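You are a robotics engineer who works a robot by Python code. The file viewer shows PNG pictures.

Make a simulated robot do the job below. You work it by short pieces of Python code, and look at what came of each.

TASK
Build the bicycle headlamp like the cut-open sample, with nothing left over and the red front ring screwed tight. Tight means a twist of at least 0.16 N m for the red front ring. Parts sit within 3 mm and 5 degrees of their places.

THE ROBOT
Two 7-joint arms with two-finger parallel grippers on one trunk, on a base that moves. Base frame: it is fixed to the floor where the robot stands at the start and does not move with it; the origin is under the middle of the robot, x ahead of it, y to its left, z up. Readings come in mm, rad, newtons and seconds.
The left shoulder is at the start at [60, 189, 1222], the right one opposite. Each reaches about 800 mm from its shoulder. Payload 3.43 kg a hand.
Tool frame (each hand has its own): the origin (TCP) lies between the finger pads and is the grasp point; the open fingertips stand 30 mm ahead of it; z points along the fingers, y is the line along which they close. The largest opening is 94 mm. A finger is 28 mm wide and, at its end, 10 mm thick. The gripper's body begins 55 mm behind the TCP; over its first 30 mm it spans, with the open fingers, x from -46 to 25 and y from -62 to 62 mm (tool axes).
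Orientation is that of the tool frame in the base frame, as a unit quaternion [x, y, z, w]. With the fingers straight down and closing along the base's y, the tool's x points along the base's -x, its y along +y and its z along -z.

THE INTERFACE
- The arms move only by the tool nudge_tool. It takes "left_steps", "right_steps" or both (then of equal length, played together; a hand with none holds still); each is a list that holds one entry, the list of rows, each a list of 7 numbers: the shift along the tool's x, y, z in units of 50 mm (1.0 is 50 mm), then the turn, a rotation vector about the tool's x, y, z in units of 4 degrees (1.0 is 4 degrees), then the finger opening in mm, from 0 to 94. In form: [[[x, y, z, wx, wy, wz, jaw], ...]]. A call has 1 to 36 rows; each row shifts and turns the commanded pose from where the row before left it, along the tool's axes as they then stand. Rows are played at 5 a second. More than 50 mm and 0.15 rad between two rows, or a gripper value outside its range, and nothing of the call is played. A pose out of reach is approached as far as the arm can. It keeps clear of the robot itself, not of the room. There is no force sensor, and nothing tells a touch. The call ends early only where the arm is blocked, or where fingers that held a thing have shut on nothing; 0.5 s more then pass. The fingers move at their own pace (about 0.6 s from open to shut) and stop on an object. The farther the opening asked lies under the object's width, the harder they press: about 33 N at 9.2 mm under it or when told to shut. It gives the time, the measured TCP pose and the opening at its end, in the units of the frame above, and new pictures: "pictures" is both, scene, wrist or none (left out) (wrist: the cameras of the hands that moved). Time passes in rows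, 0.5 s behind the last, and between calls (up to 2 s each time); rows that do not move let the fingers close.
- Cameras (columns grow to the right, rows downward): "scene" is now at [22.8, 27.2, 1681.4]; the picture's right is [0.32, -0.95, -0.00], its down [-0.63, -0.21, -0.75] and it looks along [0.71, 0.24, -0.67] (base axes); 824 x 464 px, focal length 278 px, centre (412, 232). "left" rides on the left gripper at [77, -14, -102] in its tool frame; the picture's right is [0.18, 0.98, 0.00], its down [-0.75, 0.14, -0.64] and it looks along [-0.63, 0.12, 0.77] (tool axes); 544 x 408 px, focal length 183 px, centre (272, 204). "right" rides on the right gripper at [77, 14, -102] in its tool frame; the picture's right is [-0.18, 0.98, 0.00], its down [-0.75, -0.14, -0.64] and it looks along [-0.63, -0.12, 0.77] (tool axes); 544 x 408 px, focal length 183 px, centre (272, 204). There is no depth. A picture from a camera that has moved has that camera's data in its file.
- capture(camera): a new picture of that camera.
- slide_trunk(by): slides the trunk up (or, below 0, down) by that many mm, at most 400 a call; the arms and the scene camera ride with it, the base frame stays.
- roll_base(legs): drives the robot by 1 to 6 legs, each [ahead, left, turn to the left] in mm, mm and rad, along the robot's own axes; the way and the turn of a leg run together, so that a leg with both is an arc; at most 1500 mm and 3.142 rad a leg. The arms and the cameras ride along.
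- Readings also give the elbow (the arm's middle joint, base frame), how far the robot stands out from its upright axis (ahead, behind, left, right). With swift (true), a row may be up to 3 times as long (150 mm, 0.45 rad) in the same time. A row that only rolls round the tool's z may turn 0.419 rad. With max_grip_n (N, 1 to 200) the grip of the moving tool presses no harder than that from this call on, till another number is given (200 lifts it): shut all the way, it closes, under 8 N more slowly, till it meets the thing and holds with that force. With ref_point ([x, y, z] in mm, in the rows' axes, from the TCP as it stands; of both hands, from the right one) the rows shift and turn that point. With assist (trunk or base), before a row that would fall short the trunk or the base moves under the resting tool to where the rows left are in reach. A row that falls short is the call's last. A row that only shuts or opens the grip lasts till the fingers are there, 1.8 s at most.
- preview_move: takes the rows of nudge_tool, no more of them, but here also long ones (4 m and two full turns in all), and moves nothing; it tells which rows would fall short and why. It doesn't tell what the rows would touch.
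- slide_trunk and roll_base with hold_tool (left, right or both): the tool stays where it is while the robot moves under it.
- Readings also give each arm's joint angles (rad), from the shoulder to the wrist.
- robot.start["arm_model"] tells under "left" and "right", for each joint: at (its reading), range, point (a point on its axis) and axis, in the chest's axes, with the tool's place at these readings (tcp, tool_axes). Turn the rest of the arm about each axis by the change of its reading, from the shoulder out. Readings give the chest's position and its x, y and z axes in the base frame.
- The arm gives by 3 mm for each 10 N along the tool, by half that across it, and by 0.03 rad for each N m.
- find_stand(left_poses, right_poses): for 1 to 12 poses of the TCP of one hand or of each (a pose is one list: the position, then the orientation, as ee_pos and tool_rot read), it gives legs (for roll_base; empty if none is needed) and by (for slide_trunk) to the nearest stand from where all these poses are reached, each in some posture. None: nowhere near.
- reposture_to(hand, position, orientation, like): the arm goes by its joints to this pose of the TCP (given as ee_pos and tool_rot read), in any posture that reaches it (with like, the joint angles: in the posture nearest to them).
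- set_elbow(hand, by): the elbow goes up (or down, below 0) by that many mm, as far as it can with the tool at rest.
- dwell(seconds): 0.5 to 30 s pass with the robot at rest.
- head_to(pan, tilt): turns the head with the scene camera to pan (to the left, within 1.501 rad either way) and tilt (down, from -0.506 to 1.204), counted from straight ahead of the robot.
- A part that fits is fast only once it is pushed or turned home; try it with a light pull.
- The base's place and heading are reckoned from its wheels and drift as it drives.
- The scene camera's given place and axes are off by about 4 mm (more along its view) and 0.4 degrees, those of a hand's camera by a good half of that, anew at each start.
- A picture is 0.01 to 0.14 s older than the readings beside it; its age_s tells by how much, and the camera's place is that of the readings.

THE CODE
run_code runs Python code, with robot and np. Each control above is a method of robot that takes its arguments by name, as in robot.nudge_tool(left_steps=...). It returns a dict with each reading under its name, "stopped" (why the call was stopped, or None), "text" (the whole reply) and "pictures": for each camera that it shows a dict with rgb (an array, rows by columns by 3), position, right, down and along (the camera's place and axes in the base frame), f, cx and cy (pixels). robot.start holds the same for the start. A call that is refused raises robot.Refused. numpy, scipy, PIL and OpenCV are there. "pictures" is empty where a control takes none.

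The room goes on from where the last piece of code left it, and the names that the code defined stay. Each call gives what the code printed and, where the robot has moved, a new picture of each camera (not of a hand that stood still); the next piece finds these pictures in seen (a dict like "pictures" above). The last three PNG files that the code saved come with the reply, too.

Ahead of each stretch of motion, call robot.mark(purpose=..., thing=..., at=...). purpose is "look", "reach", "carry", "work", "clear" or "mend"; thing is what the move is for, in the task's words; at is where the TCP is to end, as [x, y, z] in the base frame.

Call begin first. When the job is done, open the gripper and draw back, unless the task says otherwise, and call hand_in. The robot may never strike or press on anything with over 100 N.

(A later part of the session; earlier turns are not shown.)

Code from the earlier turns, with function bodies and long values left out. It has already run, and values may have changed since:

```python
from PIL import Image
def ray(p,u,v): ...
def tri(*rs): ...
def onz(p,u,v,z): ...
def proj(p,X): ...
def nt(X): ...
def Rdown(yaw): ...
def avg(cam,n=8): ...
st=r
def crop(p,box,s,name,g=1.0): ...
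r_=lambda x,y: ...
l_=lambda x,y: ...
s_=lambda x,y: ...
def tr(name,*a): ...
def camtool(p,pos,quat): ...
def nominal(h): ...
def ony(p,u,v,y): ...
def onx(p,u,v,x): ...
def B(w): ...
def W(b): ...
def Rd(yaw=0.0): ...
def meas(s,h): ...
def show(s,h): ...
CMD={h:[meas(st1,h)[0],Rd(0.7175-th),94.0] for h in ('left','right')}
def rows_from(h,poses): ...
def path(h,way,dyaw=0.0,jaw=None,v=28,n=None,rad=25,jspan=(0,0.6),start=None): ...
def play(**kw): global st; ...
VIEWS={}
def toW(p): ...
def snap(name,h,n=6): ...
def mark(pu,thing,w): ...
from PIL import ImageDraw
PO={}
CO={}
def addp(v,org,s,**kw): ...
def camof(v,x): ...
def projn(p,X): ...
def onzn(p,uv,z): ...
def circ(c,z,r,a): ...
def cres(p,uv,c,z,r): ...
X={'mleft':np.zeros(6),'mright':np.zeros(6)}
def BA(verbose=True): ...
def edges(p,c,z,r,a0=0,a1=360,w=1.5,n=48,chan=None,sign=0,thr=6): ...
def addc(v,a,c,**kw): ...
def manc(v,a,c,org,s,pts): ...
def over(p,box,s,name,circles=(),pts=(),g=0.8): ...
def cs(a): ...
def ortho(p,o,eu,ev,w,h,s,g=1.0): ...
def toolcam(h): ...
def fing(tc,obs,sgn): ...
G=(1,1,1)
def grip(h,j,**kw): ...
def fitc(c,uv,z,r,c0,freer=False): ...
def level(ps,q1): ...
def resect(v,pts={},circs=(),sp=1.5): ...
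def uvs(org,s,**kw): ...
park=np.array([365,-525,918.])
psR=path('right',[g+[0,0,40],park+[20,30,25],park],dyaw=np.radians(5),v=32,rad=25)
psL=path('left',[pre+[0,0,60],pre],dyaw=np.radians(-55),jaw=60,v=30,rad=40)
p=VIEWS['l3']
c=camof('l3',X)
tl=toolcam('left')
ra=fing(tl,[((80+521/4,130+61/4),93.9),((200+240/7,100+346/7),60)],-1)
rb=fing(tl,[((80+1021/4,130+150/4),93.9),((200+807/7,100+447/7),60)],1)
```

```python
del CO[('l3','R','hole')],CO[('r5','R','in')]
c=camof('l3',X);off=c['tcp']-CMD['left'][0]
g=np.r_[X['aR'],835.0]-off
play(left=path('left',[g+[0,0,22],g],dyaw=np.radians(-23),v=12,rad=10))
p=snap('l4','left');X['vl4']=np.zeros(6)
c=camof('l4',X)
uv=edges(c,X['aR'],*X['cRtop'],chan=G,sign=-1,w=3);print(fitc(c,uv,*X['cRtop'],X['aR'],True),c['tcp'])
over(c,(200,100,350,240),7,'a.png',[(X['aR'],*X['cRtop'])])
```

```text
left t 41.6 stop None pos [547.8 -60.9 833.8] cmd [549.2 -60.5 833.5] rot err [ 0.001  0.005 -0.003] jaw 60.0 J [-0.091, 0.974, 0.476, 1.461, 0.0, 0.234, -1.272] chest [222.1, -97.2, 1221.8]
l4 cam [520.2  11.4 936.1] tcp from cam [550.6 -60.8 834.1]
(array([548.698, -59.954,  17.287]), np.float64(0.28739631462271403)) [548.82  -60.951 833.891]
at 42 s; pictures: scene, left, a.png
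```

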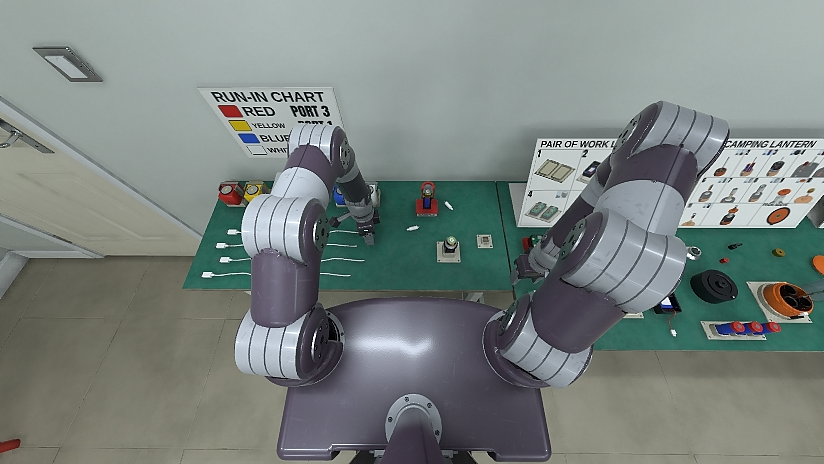

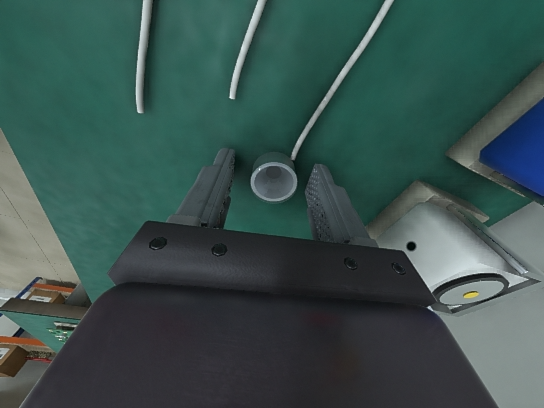

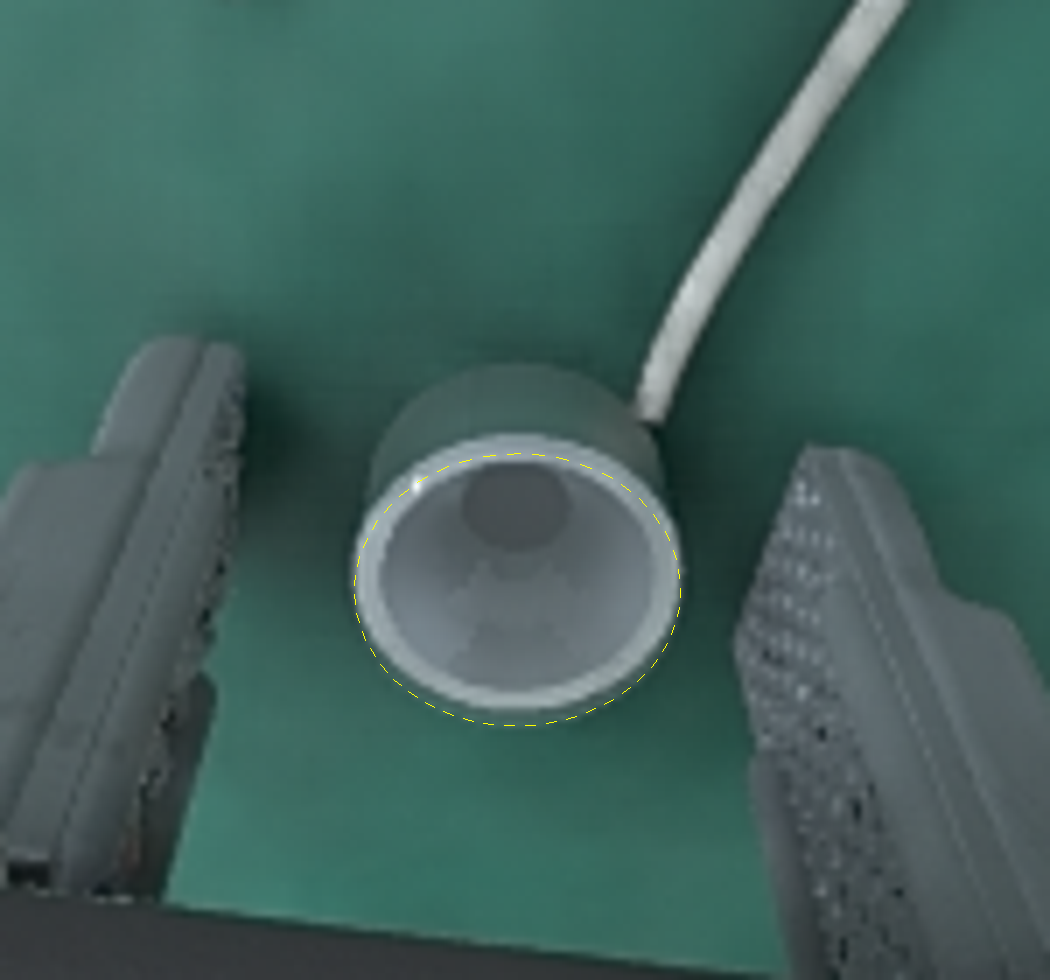

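```python
CO[('l4','R','top')]=uv
addp('l4',(0,0),1,e3=(140,112.8),e2=(232.3,98.8))
addp('l4',(200,100),7,e1=(648,422))
BA(False);addc('l4','R','in',chan=G,sign=1);addc('l4','R','top',chan=G,sign=-1);BA()
grip('left',0,max_grip_n=15)
p=snap('l5','left');crop(p,(200,100,350,240),7,'a.png',0.8)
w=st['left_gripper_width']
if 31<w<37:
    g=CMD['left'][0]
    tgt=np.array([487.6,-329.3,937.5])
    mark('carry','reflector',[487.5,-330,924])
    play(left=path('left',[g+[0,0,40],[g[0]-15,g[1]-65,955],tgt+[0,0,19],tgt],dyaw=np.radians(28),v=30,rad=50))
    p=snap('l6','left');X['vl6']=np.zeros(6)
    over(camof('l6',X),(200,80,350,220),7,'b.png',[(X['aH'],*X['cHout'])],[X['p'+k] for k in ('hNL','hNR','hFL','hFR','led2')])
    p=snap('r19','right');crop(p,(380,170,544,334),7,'c.png',0.8)
```

```text
circ r1 C top 4 0.26
  circ r8 P top 48 0.32
  circ l4 R top 48 0.28
  circ r1 C top 4 0.26
  circ r8 P top 48 0.32
mleft [-2.37 -0.85  0.91 -4.7  -0.51  2.42]
mright [-1.28  0.27 -0.43  0.82 -0.61 -2.16]
vl1 tcp [ 542.4   -2.9 1065.6] -cmd [1.  0.7 0.7] rot [-0.8  0.9 -0.1]
vl3 tcp [547.4 -63.7 877.2] -cmd [-0.  -1.   1.2] rot [ 2.9 -2.2  1.5]
vl4 tcp [549.1 -61.6 834.2] -cmd [-0.  -1.1  0.7] rot [ 0.1  5.6 -2.7]
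vr1 tcp [ 420.8 -363.1  999. ] -cmd [-0.1  0.2 -0.6] rot [-0.2  0.2 -0.5]
vr11 tcp [ 643.2 -448.1  906. ] -cmd [ 0.  -0.2  0.1] rot [-0.3 -0.2  0.6]
vr17 tcp [ 487.1 -329.7  913.6] -cmd [0.2 0.5 1.7] rot [-2.   1.8 -1.1]
vr18 tcp [ 365.3 -525.3  919.5] -cmd [ 0.3 -0.3  1.5] rot [-0.6  0.9 -6.1]
vr2 tcp [ 522.6 -452.9  924.9] -cmd [-1.4  0.1  0.9] rot [1.1 2.2 1.7]
vr3 tcp [ 527.3 -454.2  885.9] -cmd [-1.3  0.3  0.6] rot [-0.6  3.3  1. ]
vr5 tcp [ 486.9 -329.4  976.6] -cmd [-1.1  1.   0.6] rot [-0.9  3.7  1.8]
vr7 tcp [ 486.2 -329.8  915.1] -cmd [-1.2  0.9  0.8] rot [-1.8  4.9  0.9]
vr8 tcp [ 659.7 -459.7  867.9] -cmd [-1.4  0.5 -0.1] rot [-0.2  6.4  2.5]
vr9 tcp [ 659.6 -460.2  839.2] -cmd [-1.3  0.6  0.1] rot [0.  5.2 1.8]
aC [ 527.83 -454.72]
aH [ 487.47 -329.9 ]
aP [ 661.32 -459.89]
aR [549.76 -61.59]
cCtop [869.19   9.16]
cHfl [866.27  21.89]
cHout [882.88  17.35]
cPbot [803.43  13.85]
cPtop [817.09  13.8 ]
cRin [819.87  14.75]
cRtop [819.77  17.5 ]
left t 43.6 stop None pos [548.9 -59.5 834.5] cmd [549.2 -60.5 833.5] rot err [-0.006  0.006  0.001] jaw 33.7 J [-0.087, 0.97, 0.478, 1.464, 0.021, 0.232, -1.297] chest [222.1, -97.3, 1221.8]
l5 cam [520.   11.7 937.2] tcp from cam [550.4 -60.5 835.2]
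left t 47.9 stop None pos [ 489.  -330.4  938.6] cmd [ 487.6 -329.3  937.5] rot err [ 0.003  0.003 -0.001] jaw 33.7 J [-0.752, 0.824, 0.354, 1.429, 0.002, 0.538, -0.122] chest [221.4, -97.7, 1222.5]
l6 cam [ 428.1 -281.5 1039.9] tcp from cam [ 488.8 -330.9  937.9]
r19 cam [ 287.5 -518.3 1020.4] tcp from cam [ 365.4 -525.4  918.4]
at 48 s; pictures: scene, left, a.png, b.png, c.png
```

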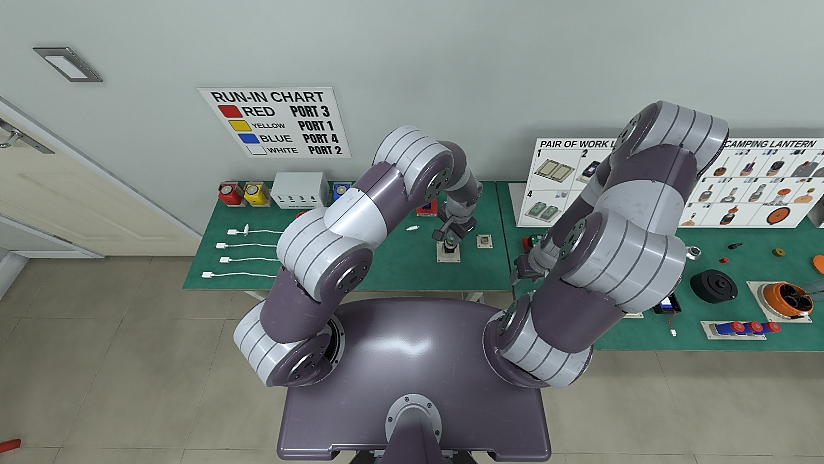

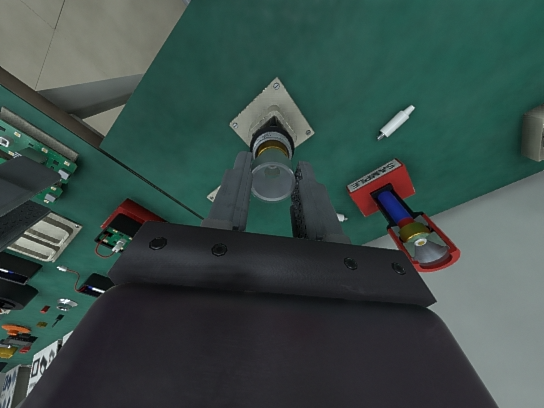

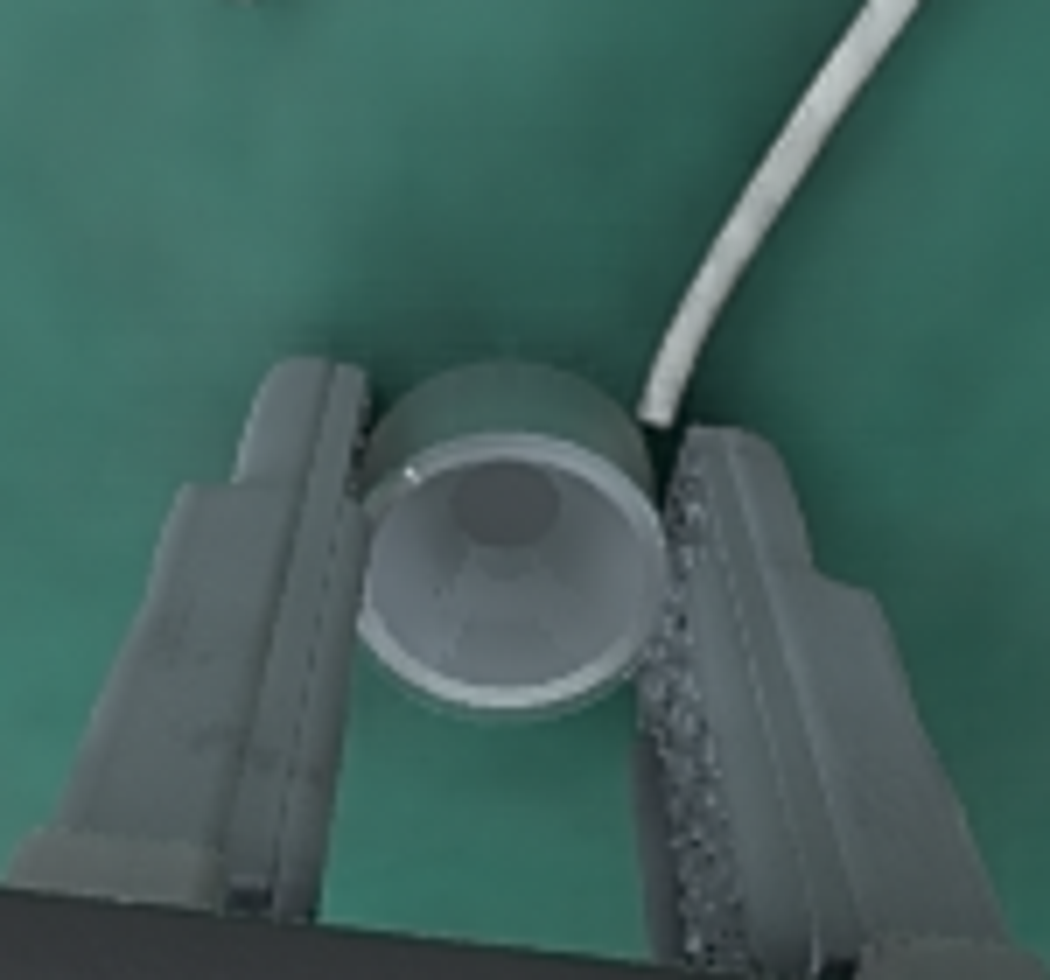

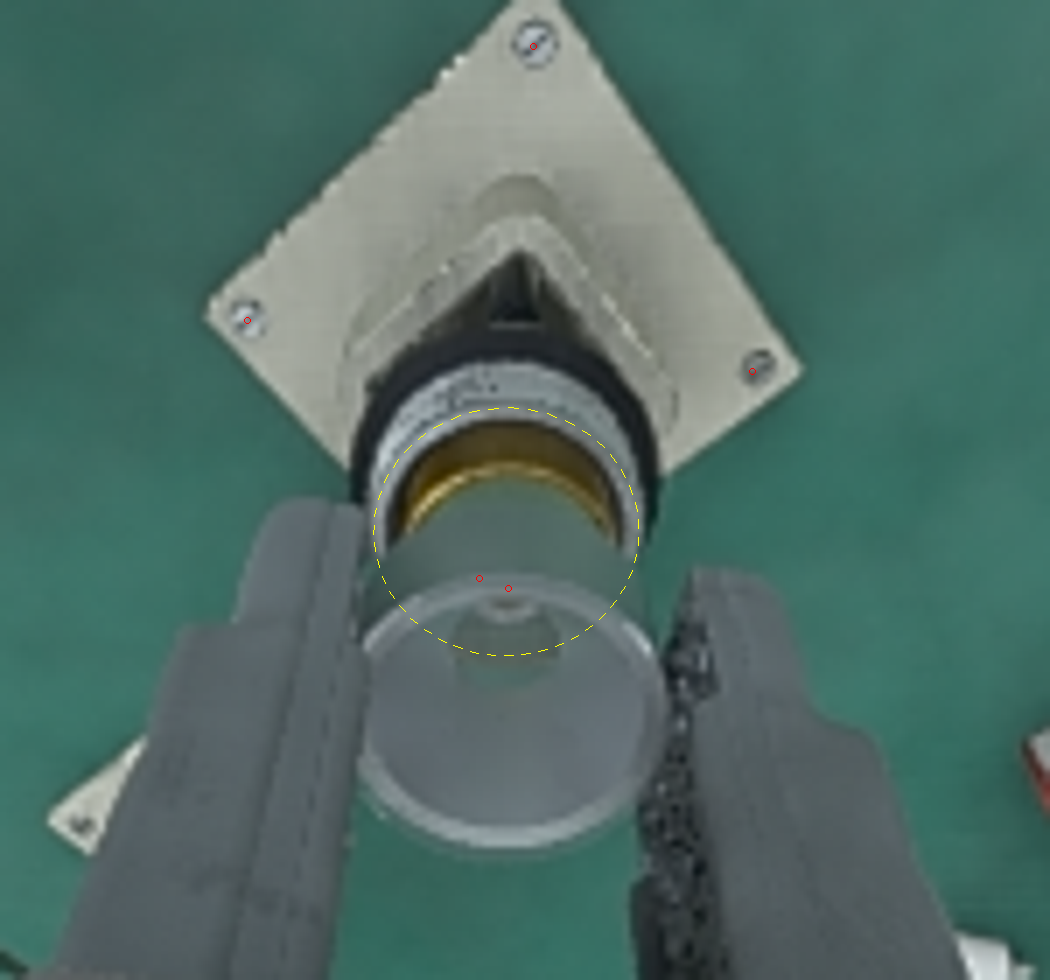

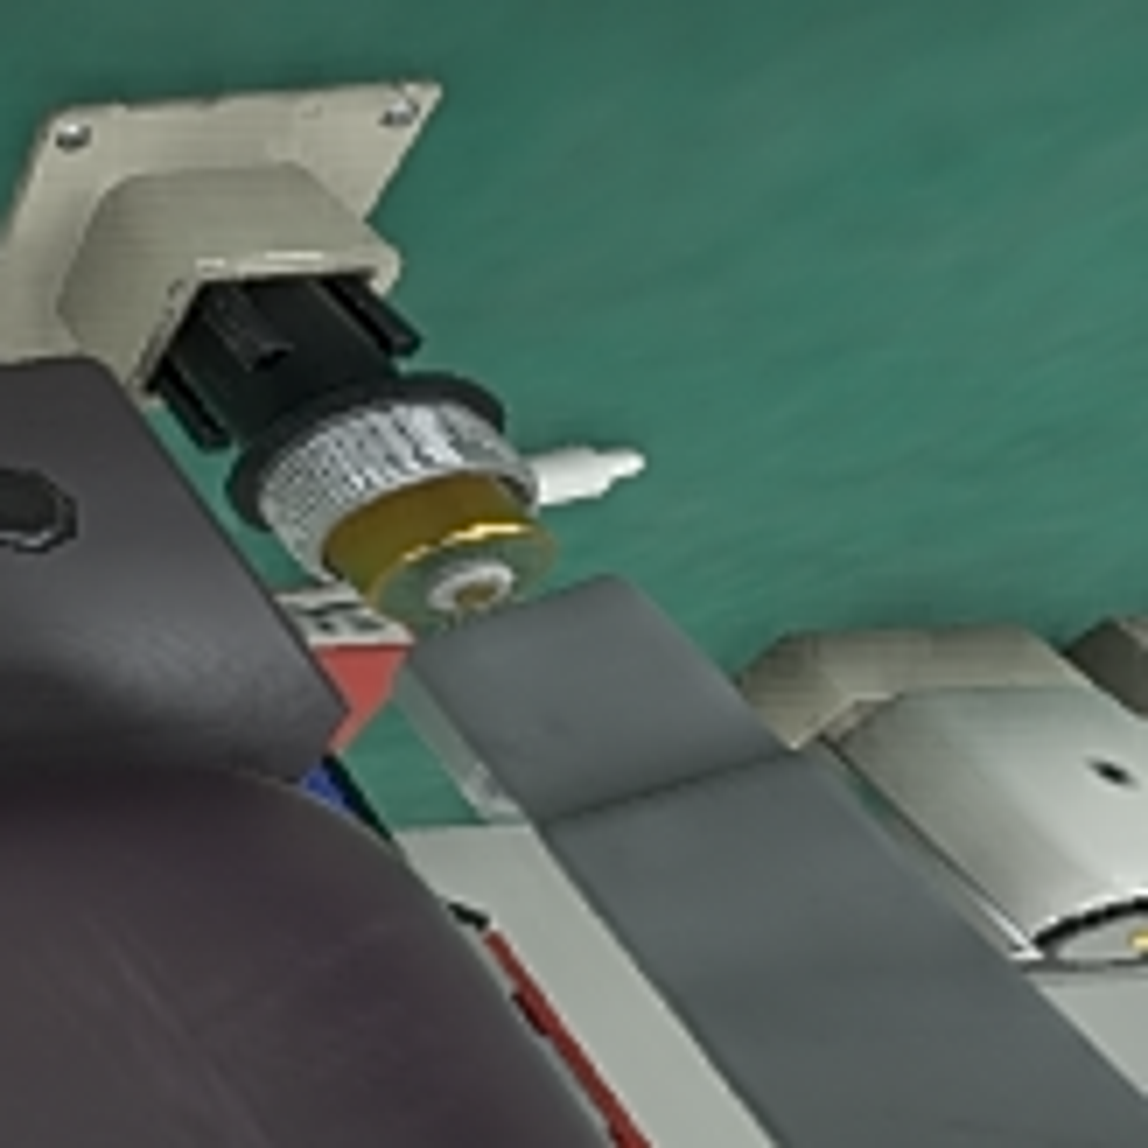

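```python
addp('l6',(200,80),7,hNL=(535,44),hNR=(246,318),hFL=(757,367),kFL=(805,369),kNR=(204,314))
addp('l6',(0,0),1,sled=(420.6,243.0))
del PO[('l6','sled')]
BA(False)
c=camof('l6',X)
X['cHin']=np.array([882.9,15.5])
addc('l6','H','in',a0=60,a1=220,chan=G,sign=1);addc('l6','H','fl',a0=60,a1=105,chan=G,sign=1,n=12)
CO[('l6','H','fl')]=np.vstack([CO[('l6','H','fl')],edges(c,X['aH'],*X['cHfl'],a0=180,a1=220,chan=G,sign=1,n=12)])
BA();print(X['pled2'])
c=camof('l6',X)
zt=X['cRtop'][0]+c['tcp'][2]-834.5
uv=edges(c,X['aH'],zt,14.75,a0=-90,a1=20,chan=G,sign=1,w=2.5);uv2=edges(c,X['aH'],zt,14.75,a0=80,a1=115,chan=G,sign=1,w=2.5,n=16)
print('in',fitc(c,np.vstack([uv,uv2]),zt,14.75,X['aH'],True))
uv=edges(c,X['aH'],zt,17.5,a0=-90,a1=10,chan=G,sign=-1,w=2.5);uv2=edges(c,X['aH'],zt,17.5,a0=85,a1=190,chan=G,sign=-1,w=2.5)
rc,e=fitc(c,np.vstack([uv,uv2]),zt,17.5,X['aH'],True);print('top',zt,rc,e)
over(c,(235,110,315,210),11,'a.png',[(X['aH'],*X['cHin']),(rc[:2],zt,17.5),(rc[:2],zt-17,17.3),(X['pled2'][:2],891,13.8)])
crop(VIEWS['l6'],(370,180,470,280),10,'b.png',0.7)
```

```text
circ r1 C top 4 0.26
  circ r8 P top 48 0.32
  res l6 kFL [-0.49   0.291]
  circ r1 C top 4 0.26
  circ r8 P top 48 0.32
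  circ l6 H fl 19 0.27
mleft [-2.4  -0.68  0.95 -3.72 -1.16  3.84]
mright [-0.77  0.19 -0.47  0.13 -1.72 -1.86]
vl1 tcp [ 542.3   -2.7 1065.5] -cmd [0.9 0.8 0.6] rot [-0.6  1.1  0. ]
vl3 tcp [547.4 -63.6 877.3] -cmd [-0.  -0.9  1.3] rot [ 2.9 -2.2  1.7]
vl4 tcp [549.2 -61.6 834.3] -cmd [ 0.  -1.1  0.8] rot [ 0.1  5.6 -2.7]
vl6 tcp [ 489.  -330.8  938.2] -cmd [ 1.4 -1.5  0.7] rot [ 0.9  2.2 -0.5]
vr1 tcp [ 420.8 -363.2  999. ] -cmd [-0.2  0.2 -0.6] rot [-0.   0.2 -0.3]
vr11 tcp [ 643.1 -448.1  906. ] -cmd [-0.1 -0.2  0.1] rot [-0.3 -0.1  0.6]
vr17 tcp [ 487.2 -329.7  913.7] -cmd [0.3 0.4 1.8] rot [-2.   1.8 -1. ]
vr18 tcp [ 365.3 -525.3  919.4] -cmd [ 0.3 -0.3  1.4] rot [-0.6  1.  -6.1]
vr2 tcp [ 522.6 -452.8  924.9] -cmd [-1.4  0.2  0.9] rot [1.  2.1 1.7]
vr3 tcp [ 527.3 -454.1  886. ] -cmd [-1.3  0.3  0.7] rot [-0.7  3.2  1. ]
vr5 tcp [ 486.9 -329.5  976.5] -cmd [-1.1  0.9  0.5] rot [-0.7  3.7  1.7]
vr7 tcp [ 486.2 -329.9  915.1] -cmd [-1.2  0.8  0.8] rot [-1.8  4.8  0.9]
vr8 tcp [ 659.7 -459.7  867.9] -cmd [-1.4  0.5 -0.1] rot [-0.2  6.4  2.5]
vr9 tcp [ 659.6 -460.1  839.2] -cmd [-1.3  0.7  0.1] rot [0.  5.2 1.8]
aC [ 527.35 -454.64]
aH [ 487.07 -329.99]
aP [ 660.78 -459.82]
aR [549.71 -61.58]
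cCtop [869.51   9.14]
cHfl [866.58  21.84]
cHin [883.1   15.67]
cHout [883.22  17.33]
cPbot [803.89  13.81]
cPtop [817.54  13.78]
cRin [820.18  14.73]
cRtop [820.08  17.48]
[ 487.572 -329.986  896.151]
in (array([ 488.494, -331.199,   14.772]), np.float64(0.6646390615951339))
top 923.743758484622 [ 488.527 -331.276   17.462] 0.10223507163400944
at 48 s; pictures: a.png, b.png
```

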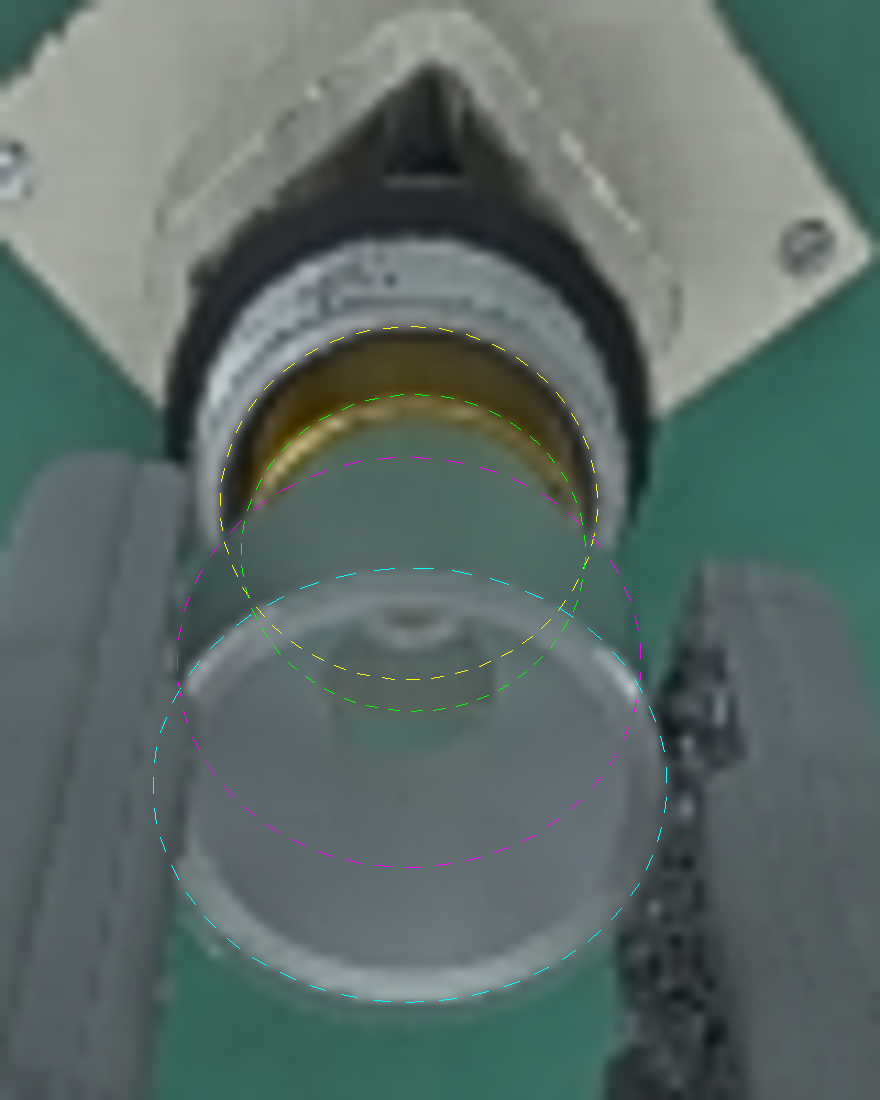

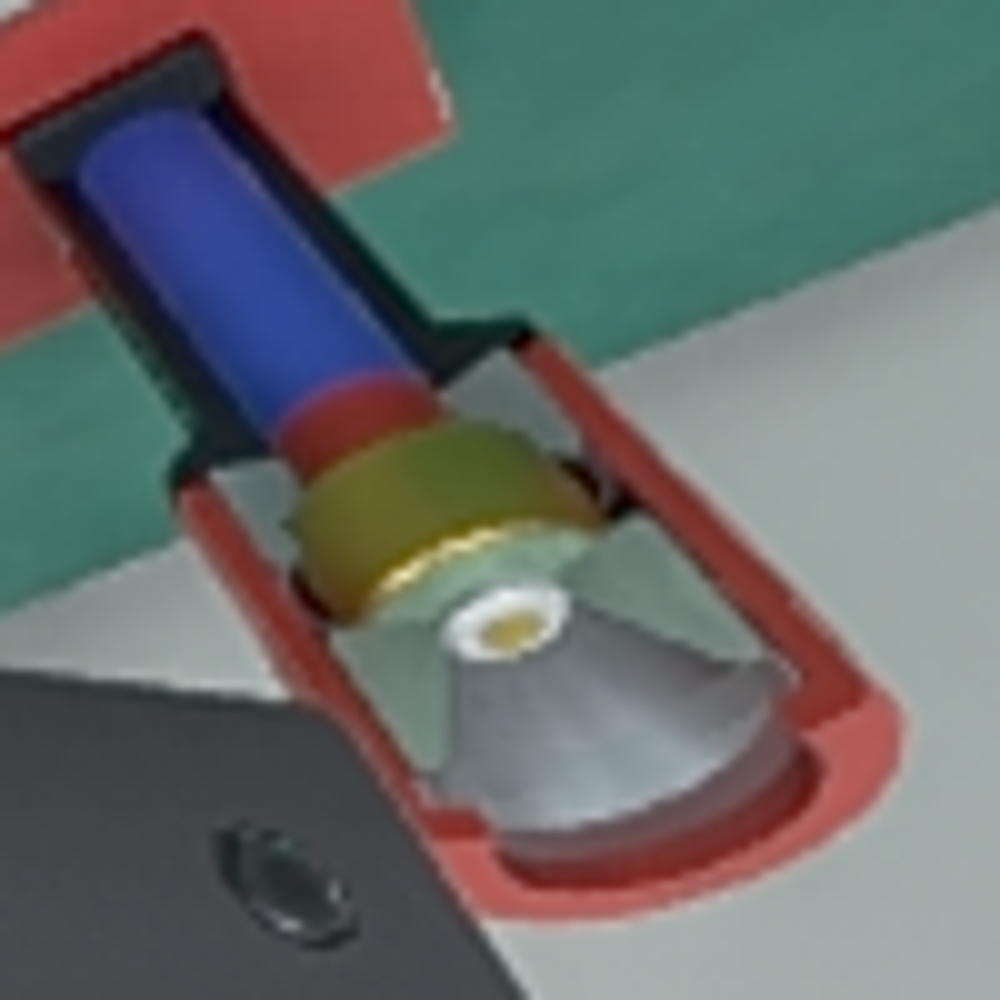

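```python
g=CMD['left'][0]+[-1.1,1.3,0]
play(left=path('left',[g-[0,0,5],g-[0,0,14.8]],n=7,rad=2))
p=snap('l7','left');X['vl7']=np.zeros(6)
over(camof('l7',X),(200,80,350,220),7,'b.png',[],[X['p'+k] for k in ('hNL','hNR','hFL','hFR','led2')])
p=snap('r20','right');crop(p,(380,170,544,334),7,'c.png',0.8)
```

```text
left t 49.4 stop None pos [ 486.7 -327.9  926.1] cmd [ 486.5 -328.   922.7] rot err [ 0.003  0.003 -0.001] jaw 33.7 J [-0.752, 0.848, 0.365, 1.419, 0.003, 0.511, -0.124] chest [221.2, -97.8, 1222.6]
l7 cam [ 427.1 -281.1 1027.6] tcp from cam [ 487.8 -330.6  925.6]
r20 cam [ 287.3 -518.2 1020.6] tcp from cam [ 365.3 -525.3  918.6]
at 49 s; pictures: scene, left, b.png, c.png
```

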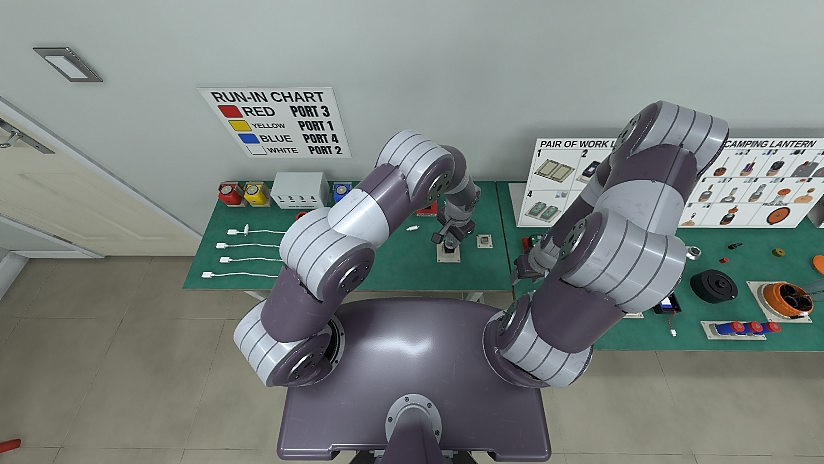

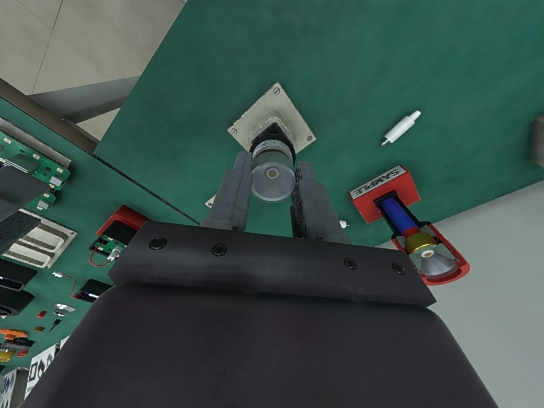

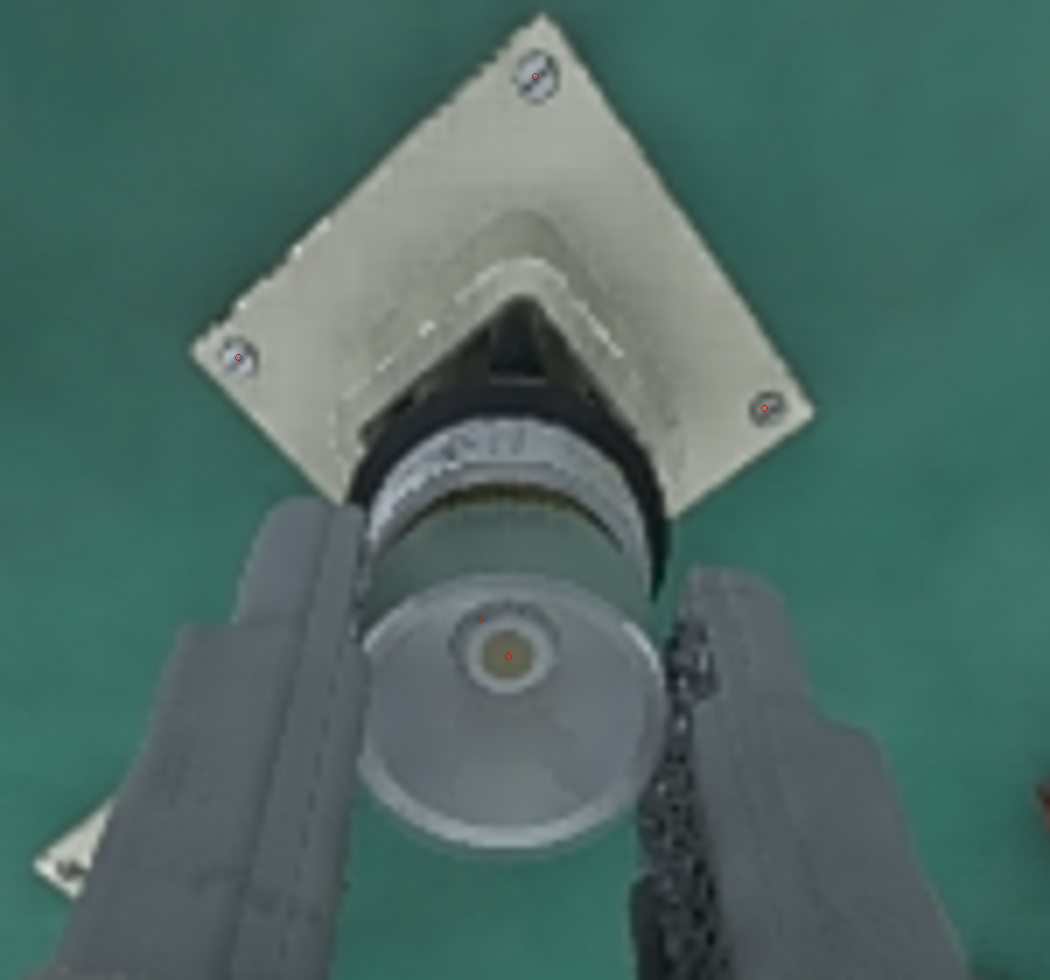

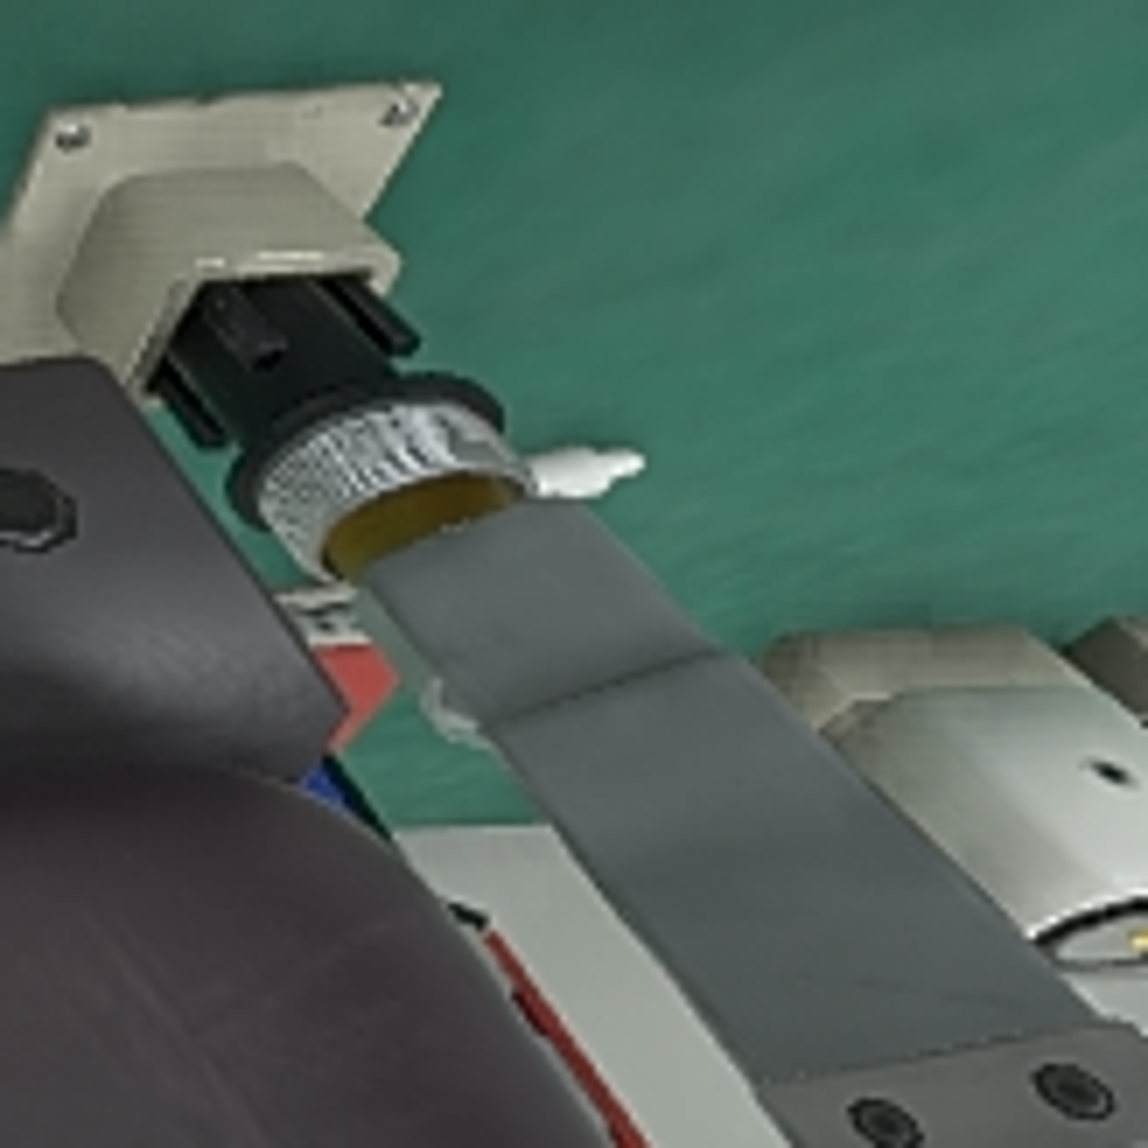

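```python
addp('l7',(200,80),7,hNL=(536,76),hNR=(238,357),hFL=(767,409),kFL=(817,410),kNR=(189,351),kNL=(544,10),led2=(508,656))
addp('l6',(370,180),10,sled=(511,630))
BA(False);print(X['psled'],X['pled2'],camof('l7',X)['tcp'],X['cHout'],X['cHfl'])
n0,t0,_=X['psled']
im=Image.fromarray(np.hstack([ortho(camof(v,X),(n0,t0+27,945),(0,-1,0),(0,0,-1),54,75,10,0.7) for v in ('r2','l6','l7')]));d=ImageDraw.Draw(im)
for z in range(870,945,2):
    for x0 in (0,540,1080):
        d.line([(x0,(945-z)*10),(x0+12,(945-z)*10)],fill='white');d.text((x0+14,(945-z)*10-5),str(z),fill='white')
im.save('b.png')
crop(VIEWS['l7'],(252,152,292,192),24,'a.png',1)
```

```text
res r1 kFL [ 0.502 -0.285]
  res r5 kFL [ 0.51  -0.042]
  circ r1 C top 4 0.26
  circ r8 P top 48 0.32
  circ l6 H fl 19 0.27
[ 656.522 -259.542  914.26 ] [ 487.455 -330.102  896.196] [ 487.092 -329.281  925.477] [883.312  17.327] [866.685  21.829]
at 49 s; pictures: b.png, a.png
```

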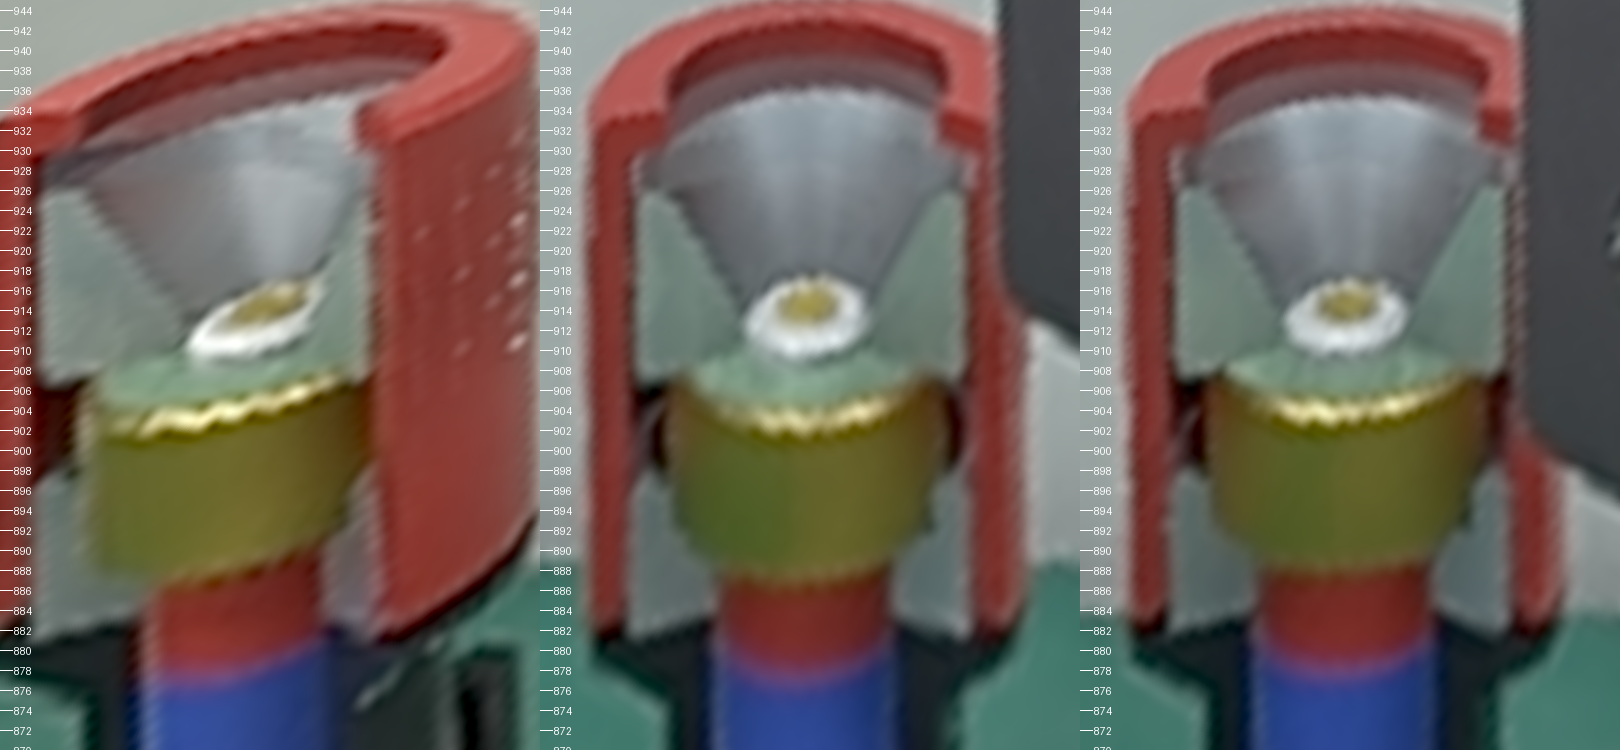

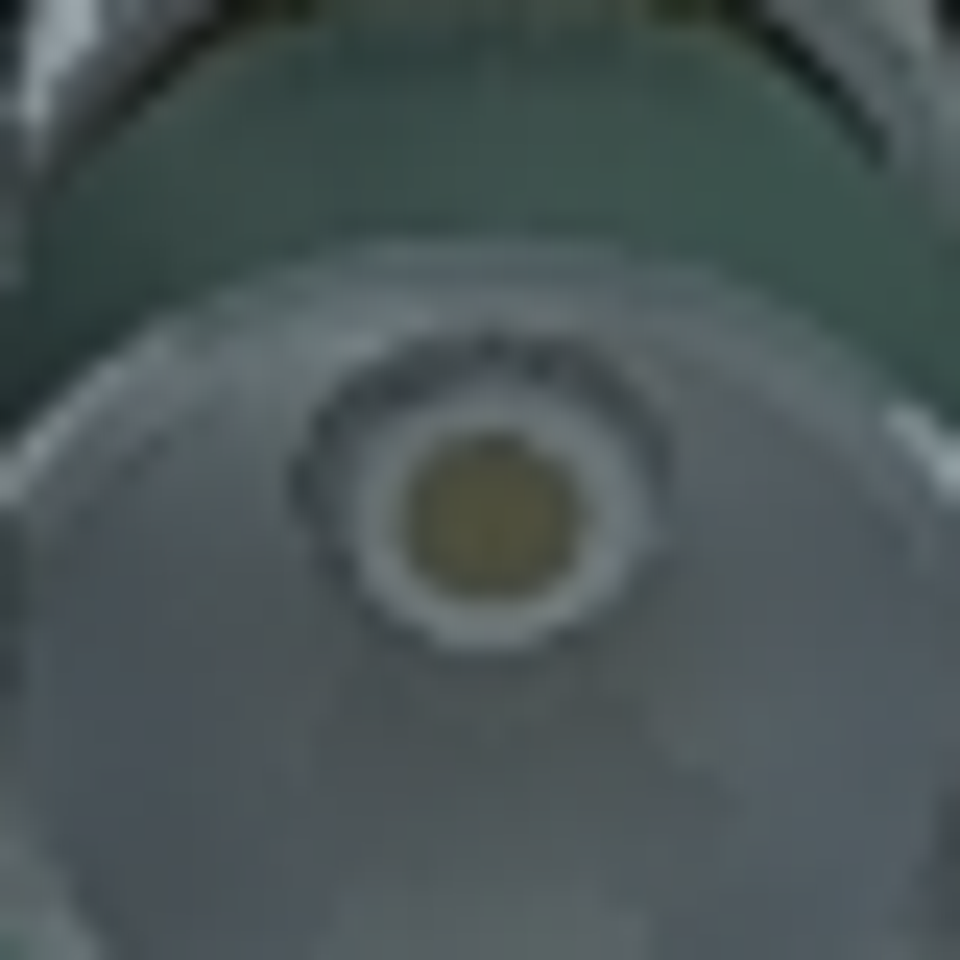

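```python
c=camof('l1',X)
X['aG']=onz(c,215+981/7,80+559/7,853)[:2]
uv=edges(c,X['aG'],853,14.5,chan=(1,0,0),sign=1);gi,e=fitc(c,uv,853,14.5,X['aG'],True);print(gi,e)
uv=edges(c,X['aG'],801.5,21.5,a0=170,a1=310,chan=(0,1,0),sign=1,w=2.5);print(fitc(c,uv,801.5,21.5,X['aG'],True))
X['aG']=gi[:2]
print('box foot',onz(c,215+681/7,80+647/7,801.5),onz(VIEWS['s1'],270+330/6,170+232/6,801.5),onz(VIEWS['s1'],270+62/6,170+232/6,801.5))
for z in (870,880,890,900,910): print(z,onz(VIEWS['s1'],270+22/6,170+152/6,z),onz(c,80+975/4,130+260/4,z))
over(c,(290,120,410,240),9,'a.png',[(X['aG'],853,gi[2]),(X['aG'],853,21.5),(X['aG'],801.5,21.5)])
```

```text
[592.334 164.127  13.949] 0.10518222538741012
(array([594.285, 166.75 ,  22.494]), np.float64(0.09463916573806198))
box foot [658.461 112.325 801.5  ] [658.922 104.261 801.5  ] [657.699 266.888 801.5  ]
870 [667.899 263.558 870.   ] [668.372 127.724 870.   ]
880 [660.79  257.442 880.   ] [661.618 122.811 880.   ]
890 [653.682 251.326 890.   ] [654.865 117.899 890.   ]
900 [646.574 245.21  900.   ] [648.112 112.986 900.   ]
910 [639.466 239.094 910.   ] [641.359 108.074 910.   ]
at 49 s; pictures: a.png
```

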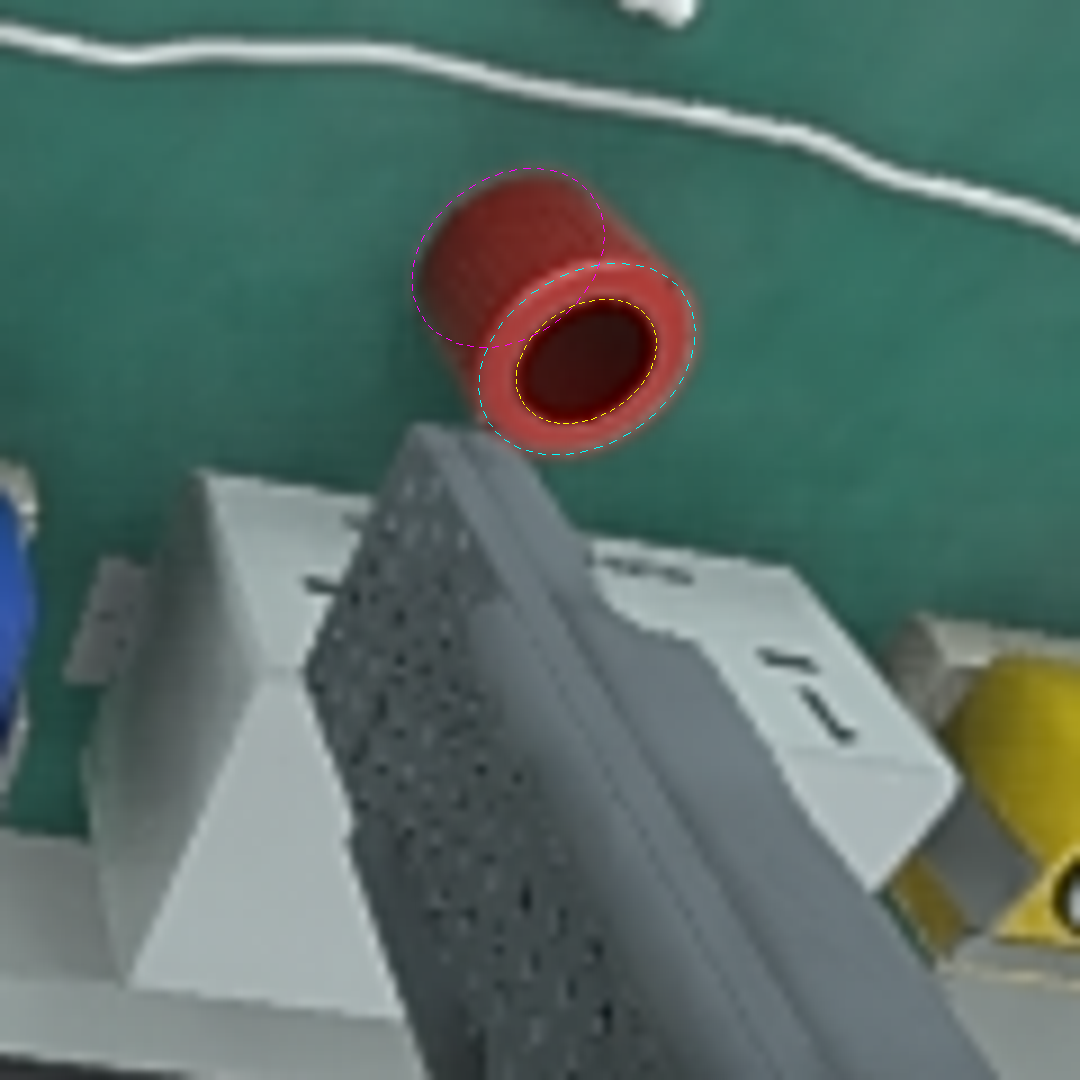

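```python
g,q,_=CMD['left']
mark('clear','reflector',g+[0,0,45])
play(left=[(g+[0,0,1.5],q,0),(g+[0,0,1.5],q,68)])
p=snap('l8','left');crop(p,(200,80,350,220),7,'a.png',0.8)
g=CMD['left'][0]
pre=np.r_[X['aG']+[0.5,0.5],903]
ps=path('left',[g+[0,0,52],pre+[-8,-40,55],pre],dyaw=np.radians(50),v=42,rad=28)
print(robot.preview_move(left_steps=[rows_from('left',ps+[(pre-[0,0,35],ps[-1][1],68),(pre-[0,0,70],ps[-1][1],68)])])['text'])
print([tuple(x[0].round(0)) for x in ps[:7]])
```

```text
left t 50.1 stop None pos [ 486.7 -327.9  926. ] cmd [ 486.5 -328.   924.2] rot err [ 0.004  0.004 -0.001] jaw 68.0 J [-0.754, 0.848, 0.365, 1.419, 0.002, 0.513, -0.122] chest [221.5, -97.7, 1222.5]
l8 cam [ 427.  -281.2 1027.6] tcp from cam [ 487.7 -330.6  925.6]
every row is in reach
[(np.float64(486.0), np.float64(-328.0), np.float64(928.0)), (np.float64(486.0), np.float64(-328.0), np.float64(939.0)), (np.float64(487.0), np.float64(-328.0), np.float64(956.0)), (np.float64(489.0), np.float64(-315.0), np.float64(973.0)), (np.float64(495.0), np.float64(-289.0), np.float64(975.0)), (np.float64(502.0), np.float64(-258.0), np.float64(973.0)), (np.float64(509.0), np.float64(-224.0), np.float64(972.0))]
at 50 s; pictures: scene, left, a.png
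```

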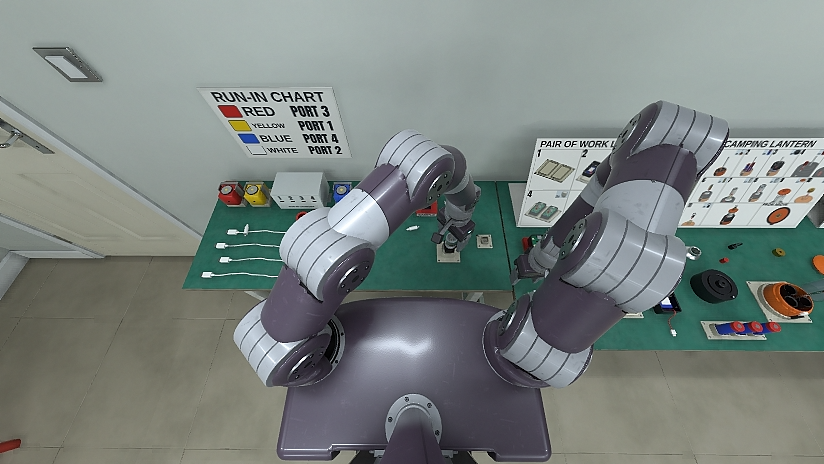

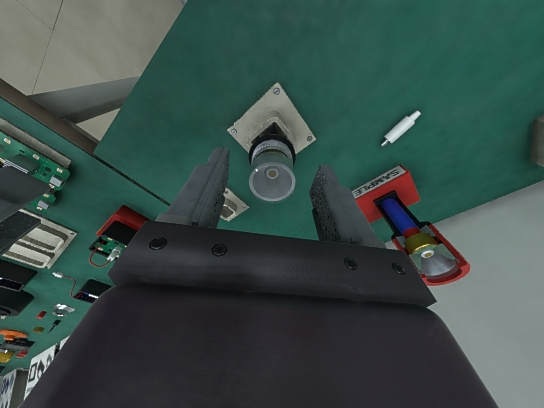

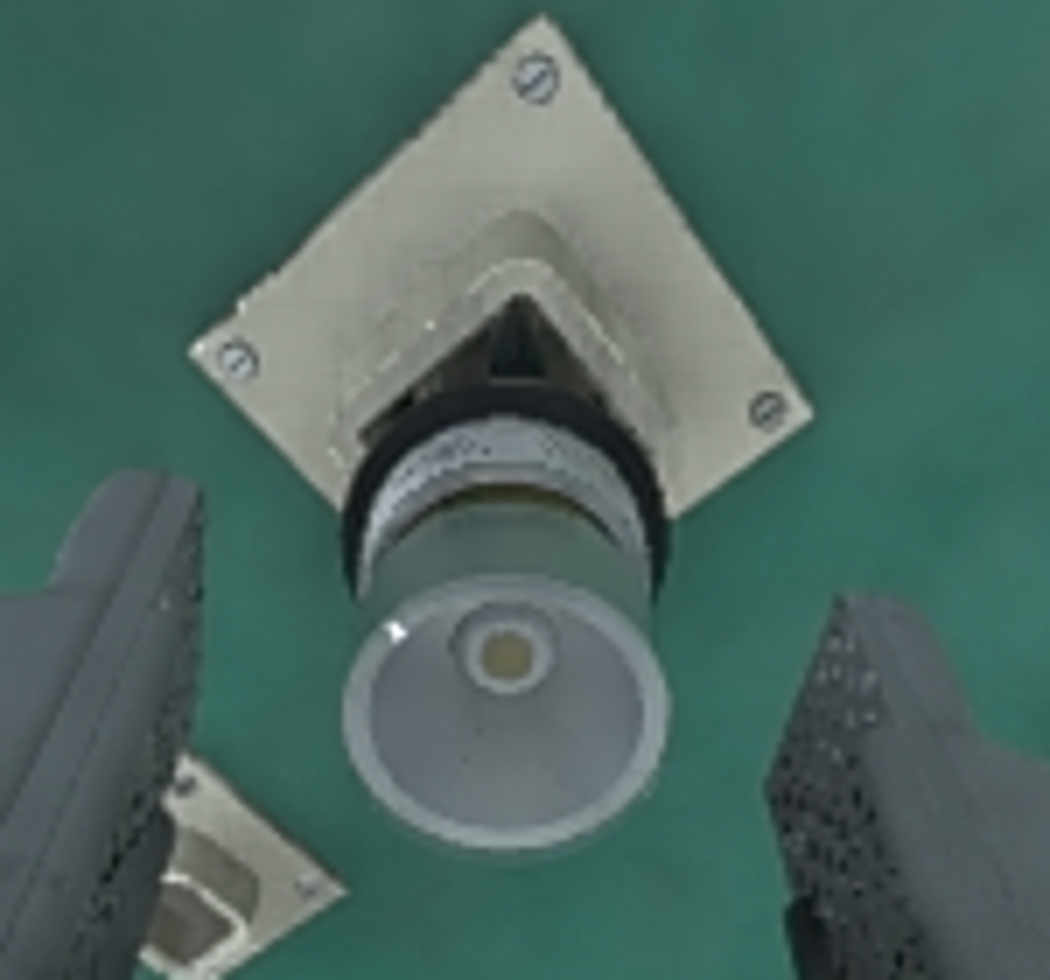

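```python
mark('reach','red front ring',np.r_[X['aG'],838])
play(left=ps)
p=snap('l9','left');X['vl9']=np.zeros(6)
over(camof('l9',X),(200,100,350,240),7,'b.png',[(X['aG'],853,gi[2]),(X['aG'],853,21.5),(X['aG'],801.5,21.5)])
p=snap('r21','right');X['vr21']=np.zeros(6);crop(p,(380,170,520,310),8,'c.png',0.8)
```

```text
left t 55.2 stop None pos [592.2 164.1 904.3] cmd [592.8 164.6 903. ] rot err [ 0.003  0.003 -0.003] jaw 68.0 J [0.41, 0.974, 0.339, 1.253, -0.005, 0.578, -0.408] chest [220.3, -94.5, 1222.6]
l9 cam [ 516.1  148.6 1007.9] tcp from cam [593.  163.3 905.9]
r21 cam [ 287.3 -516.7 1021.2] tcp from cam [ 365.3 -523.8  919.2]
at 55 s; pictures: scene, left, b.png, c.png
```

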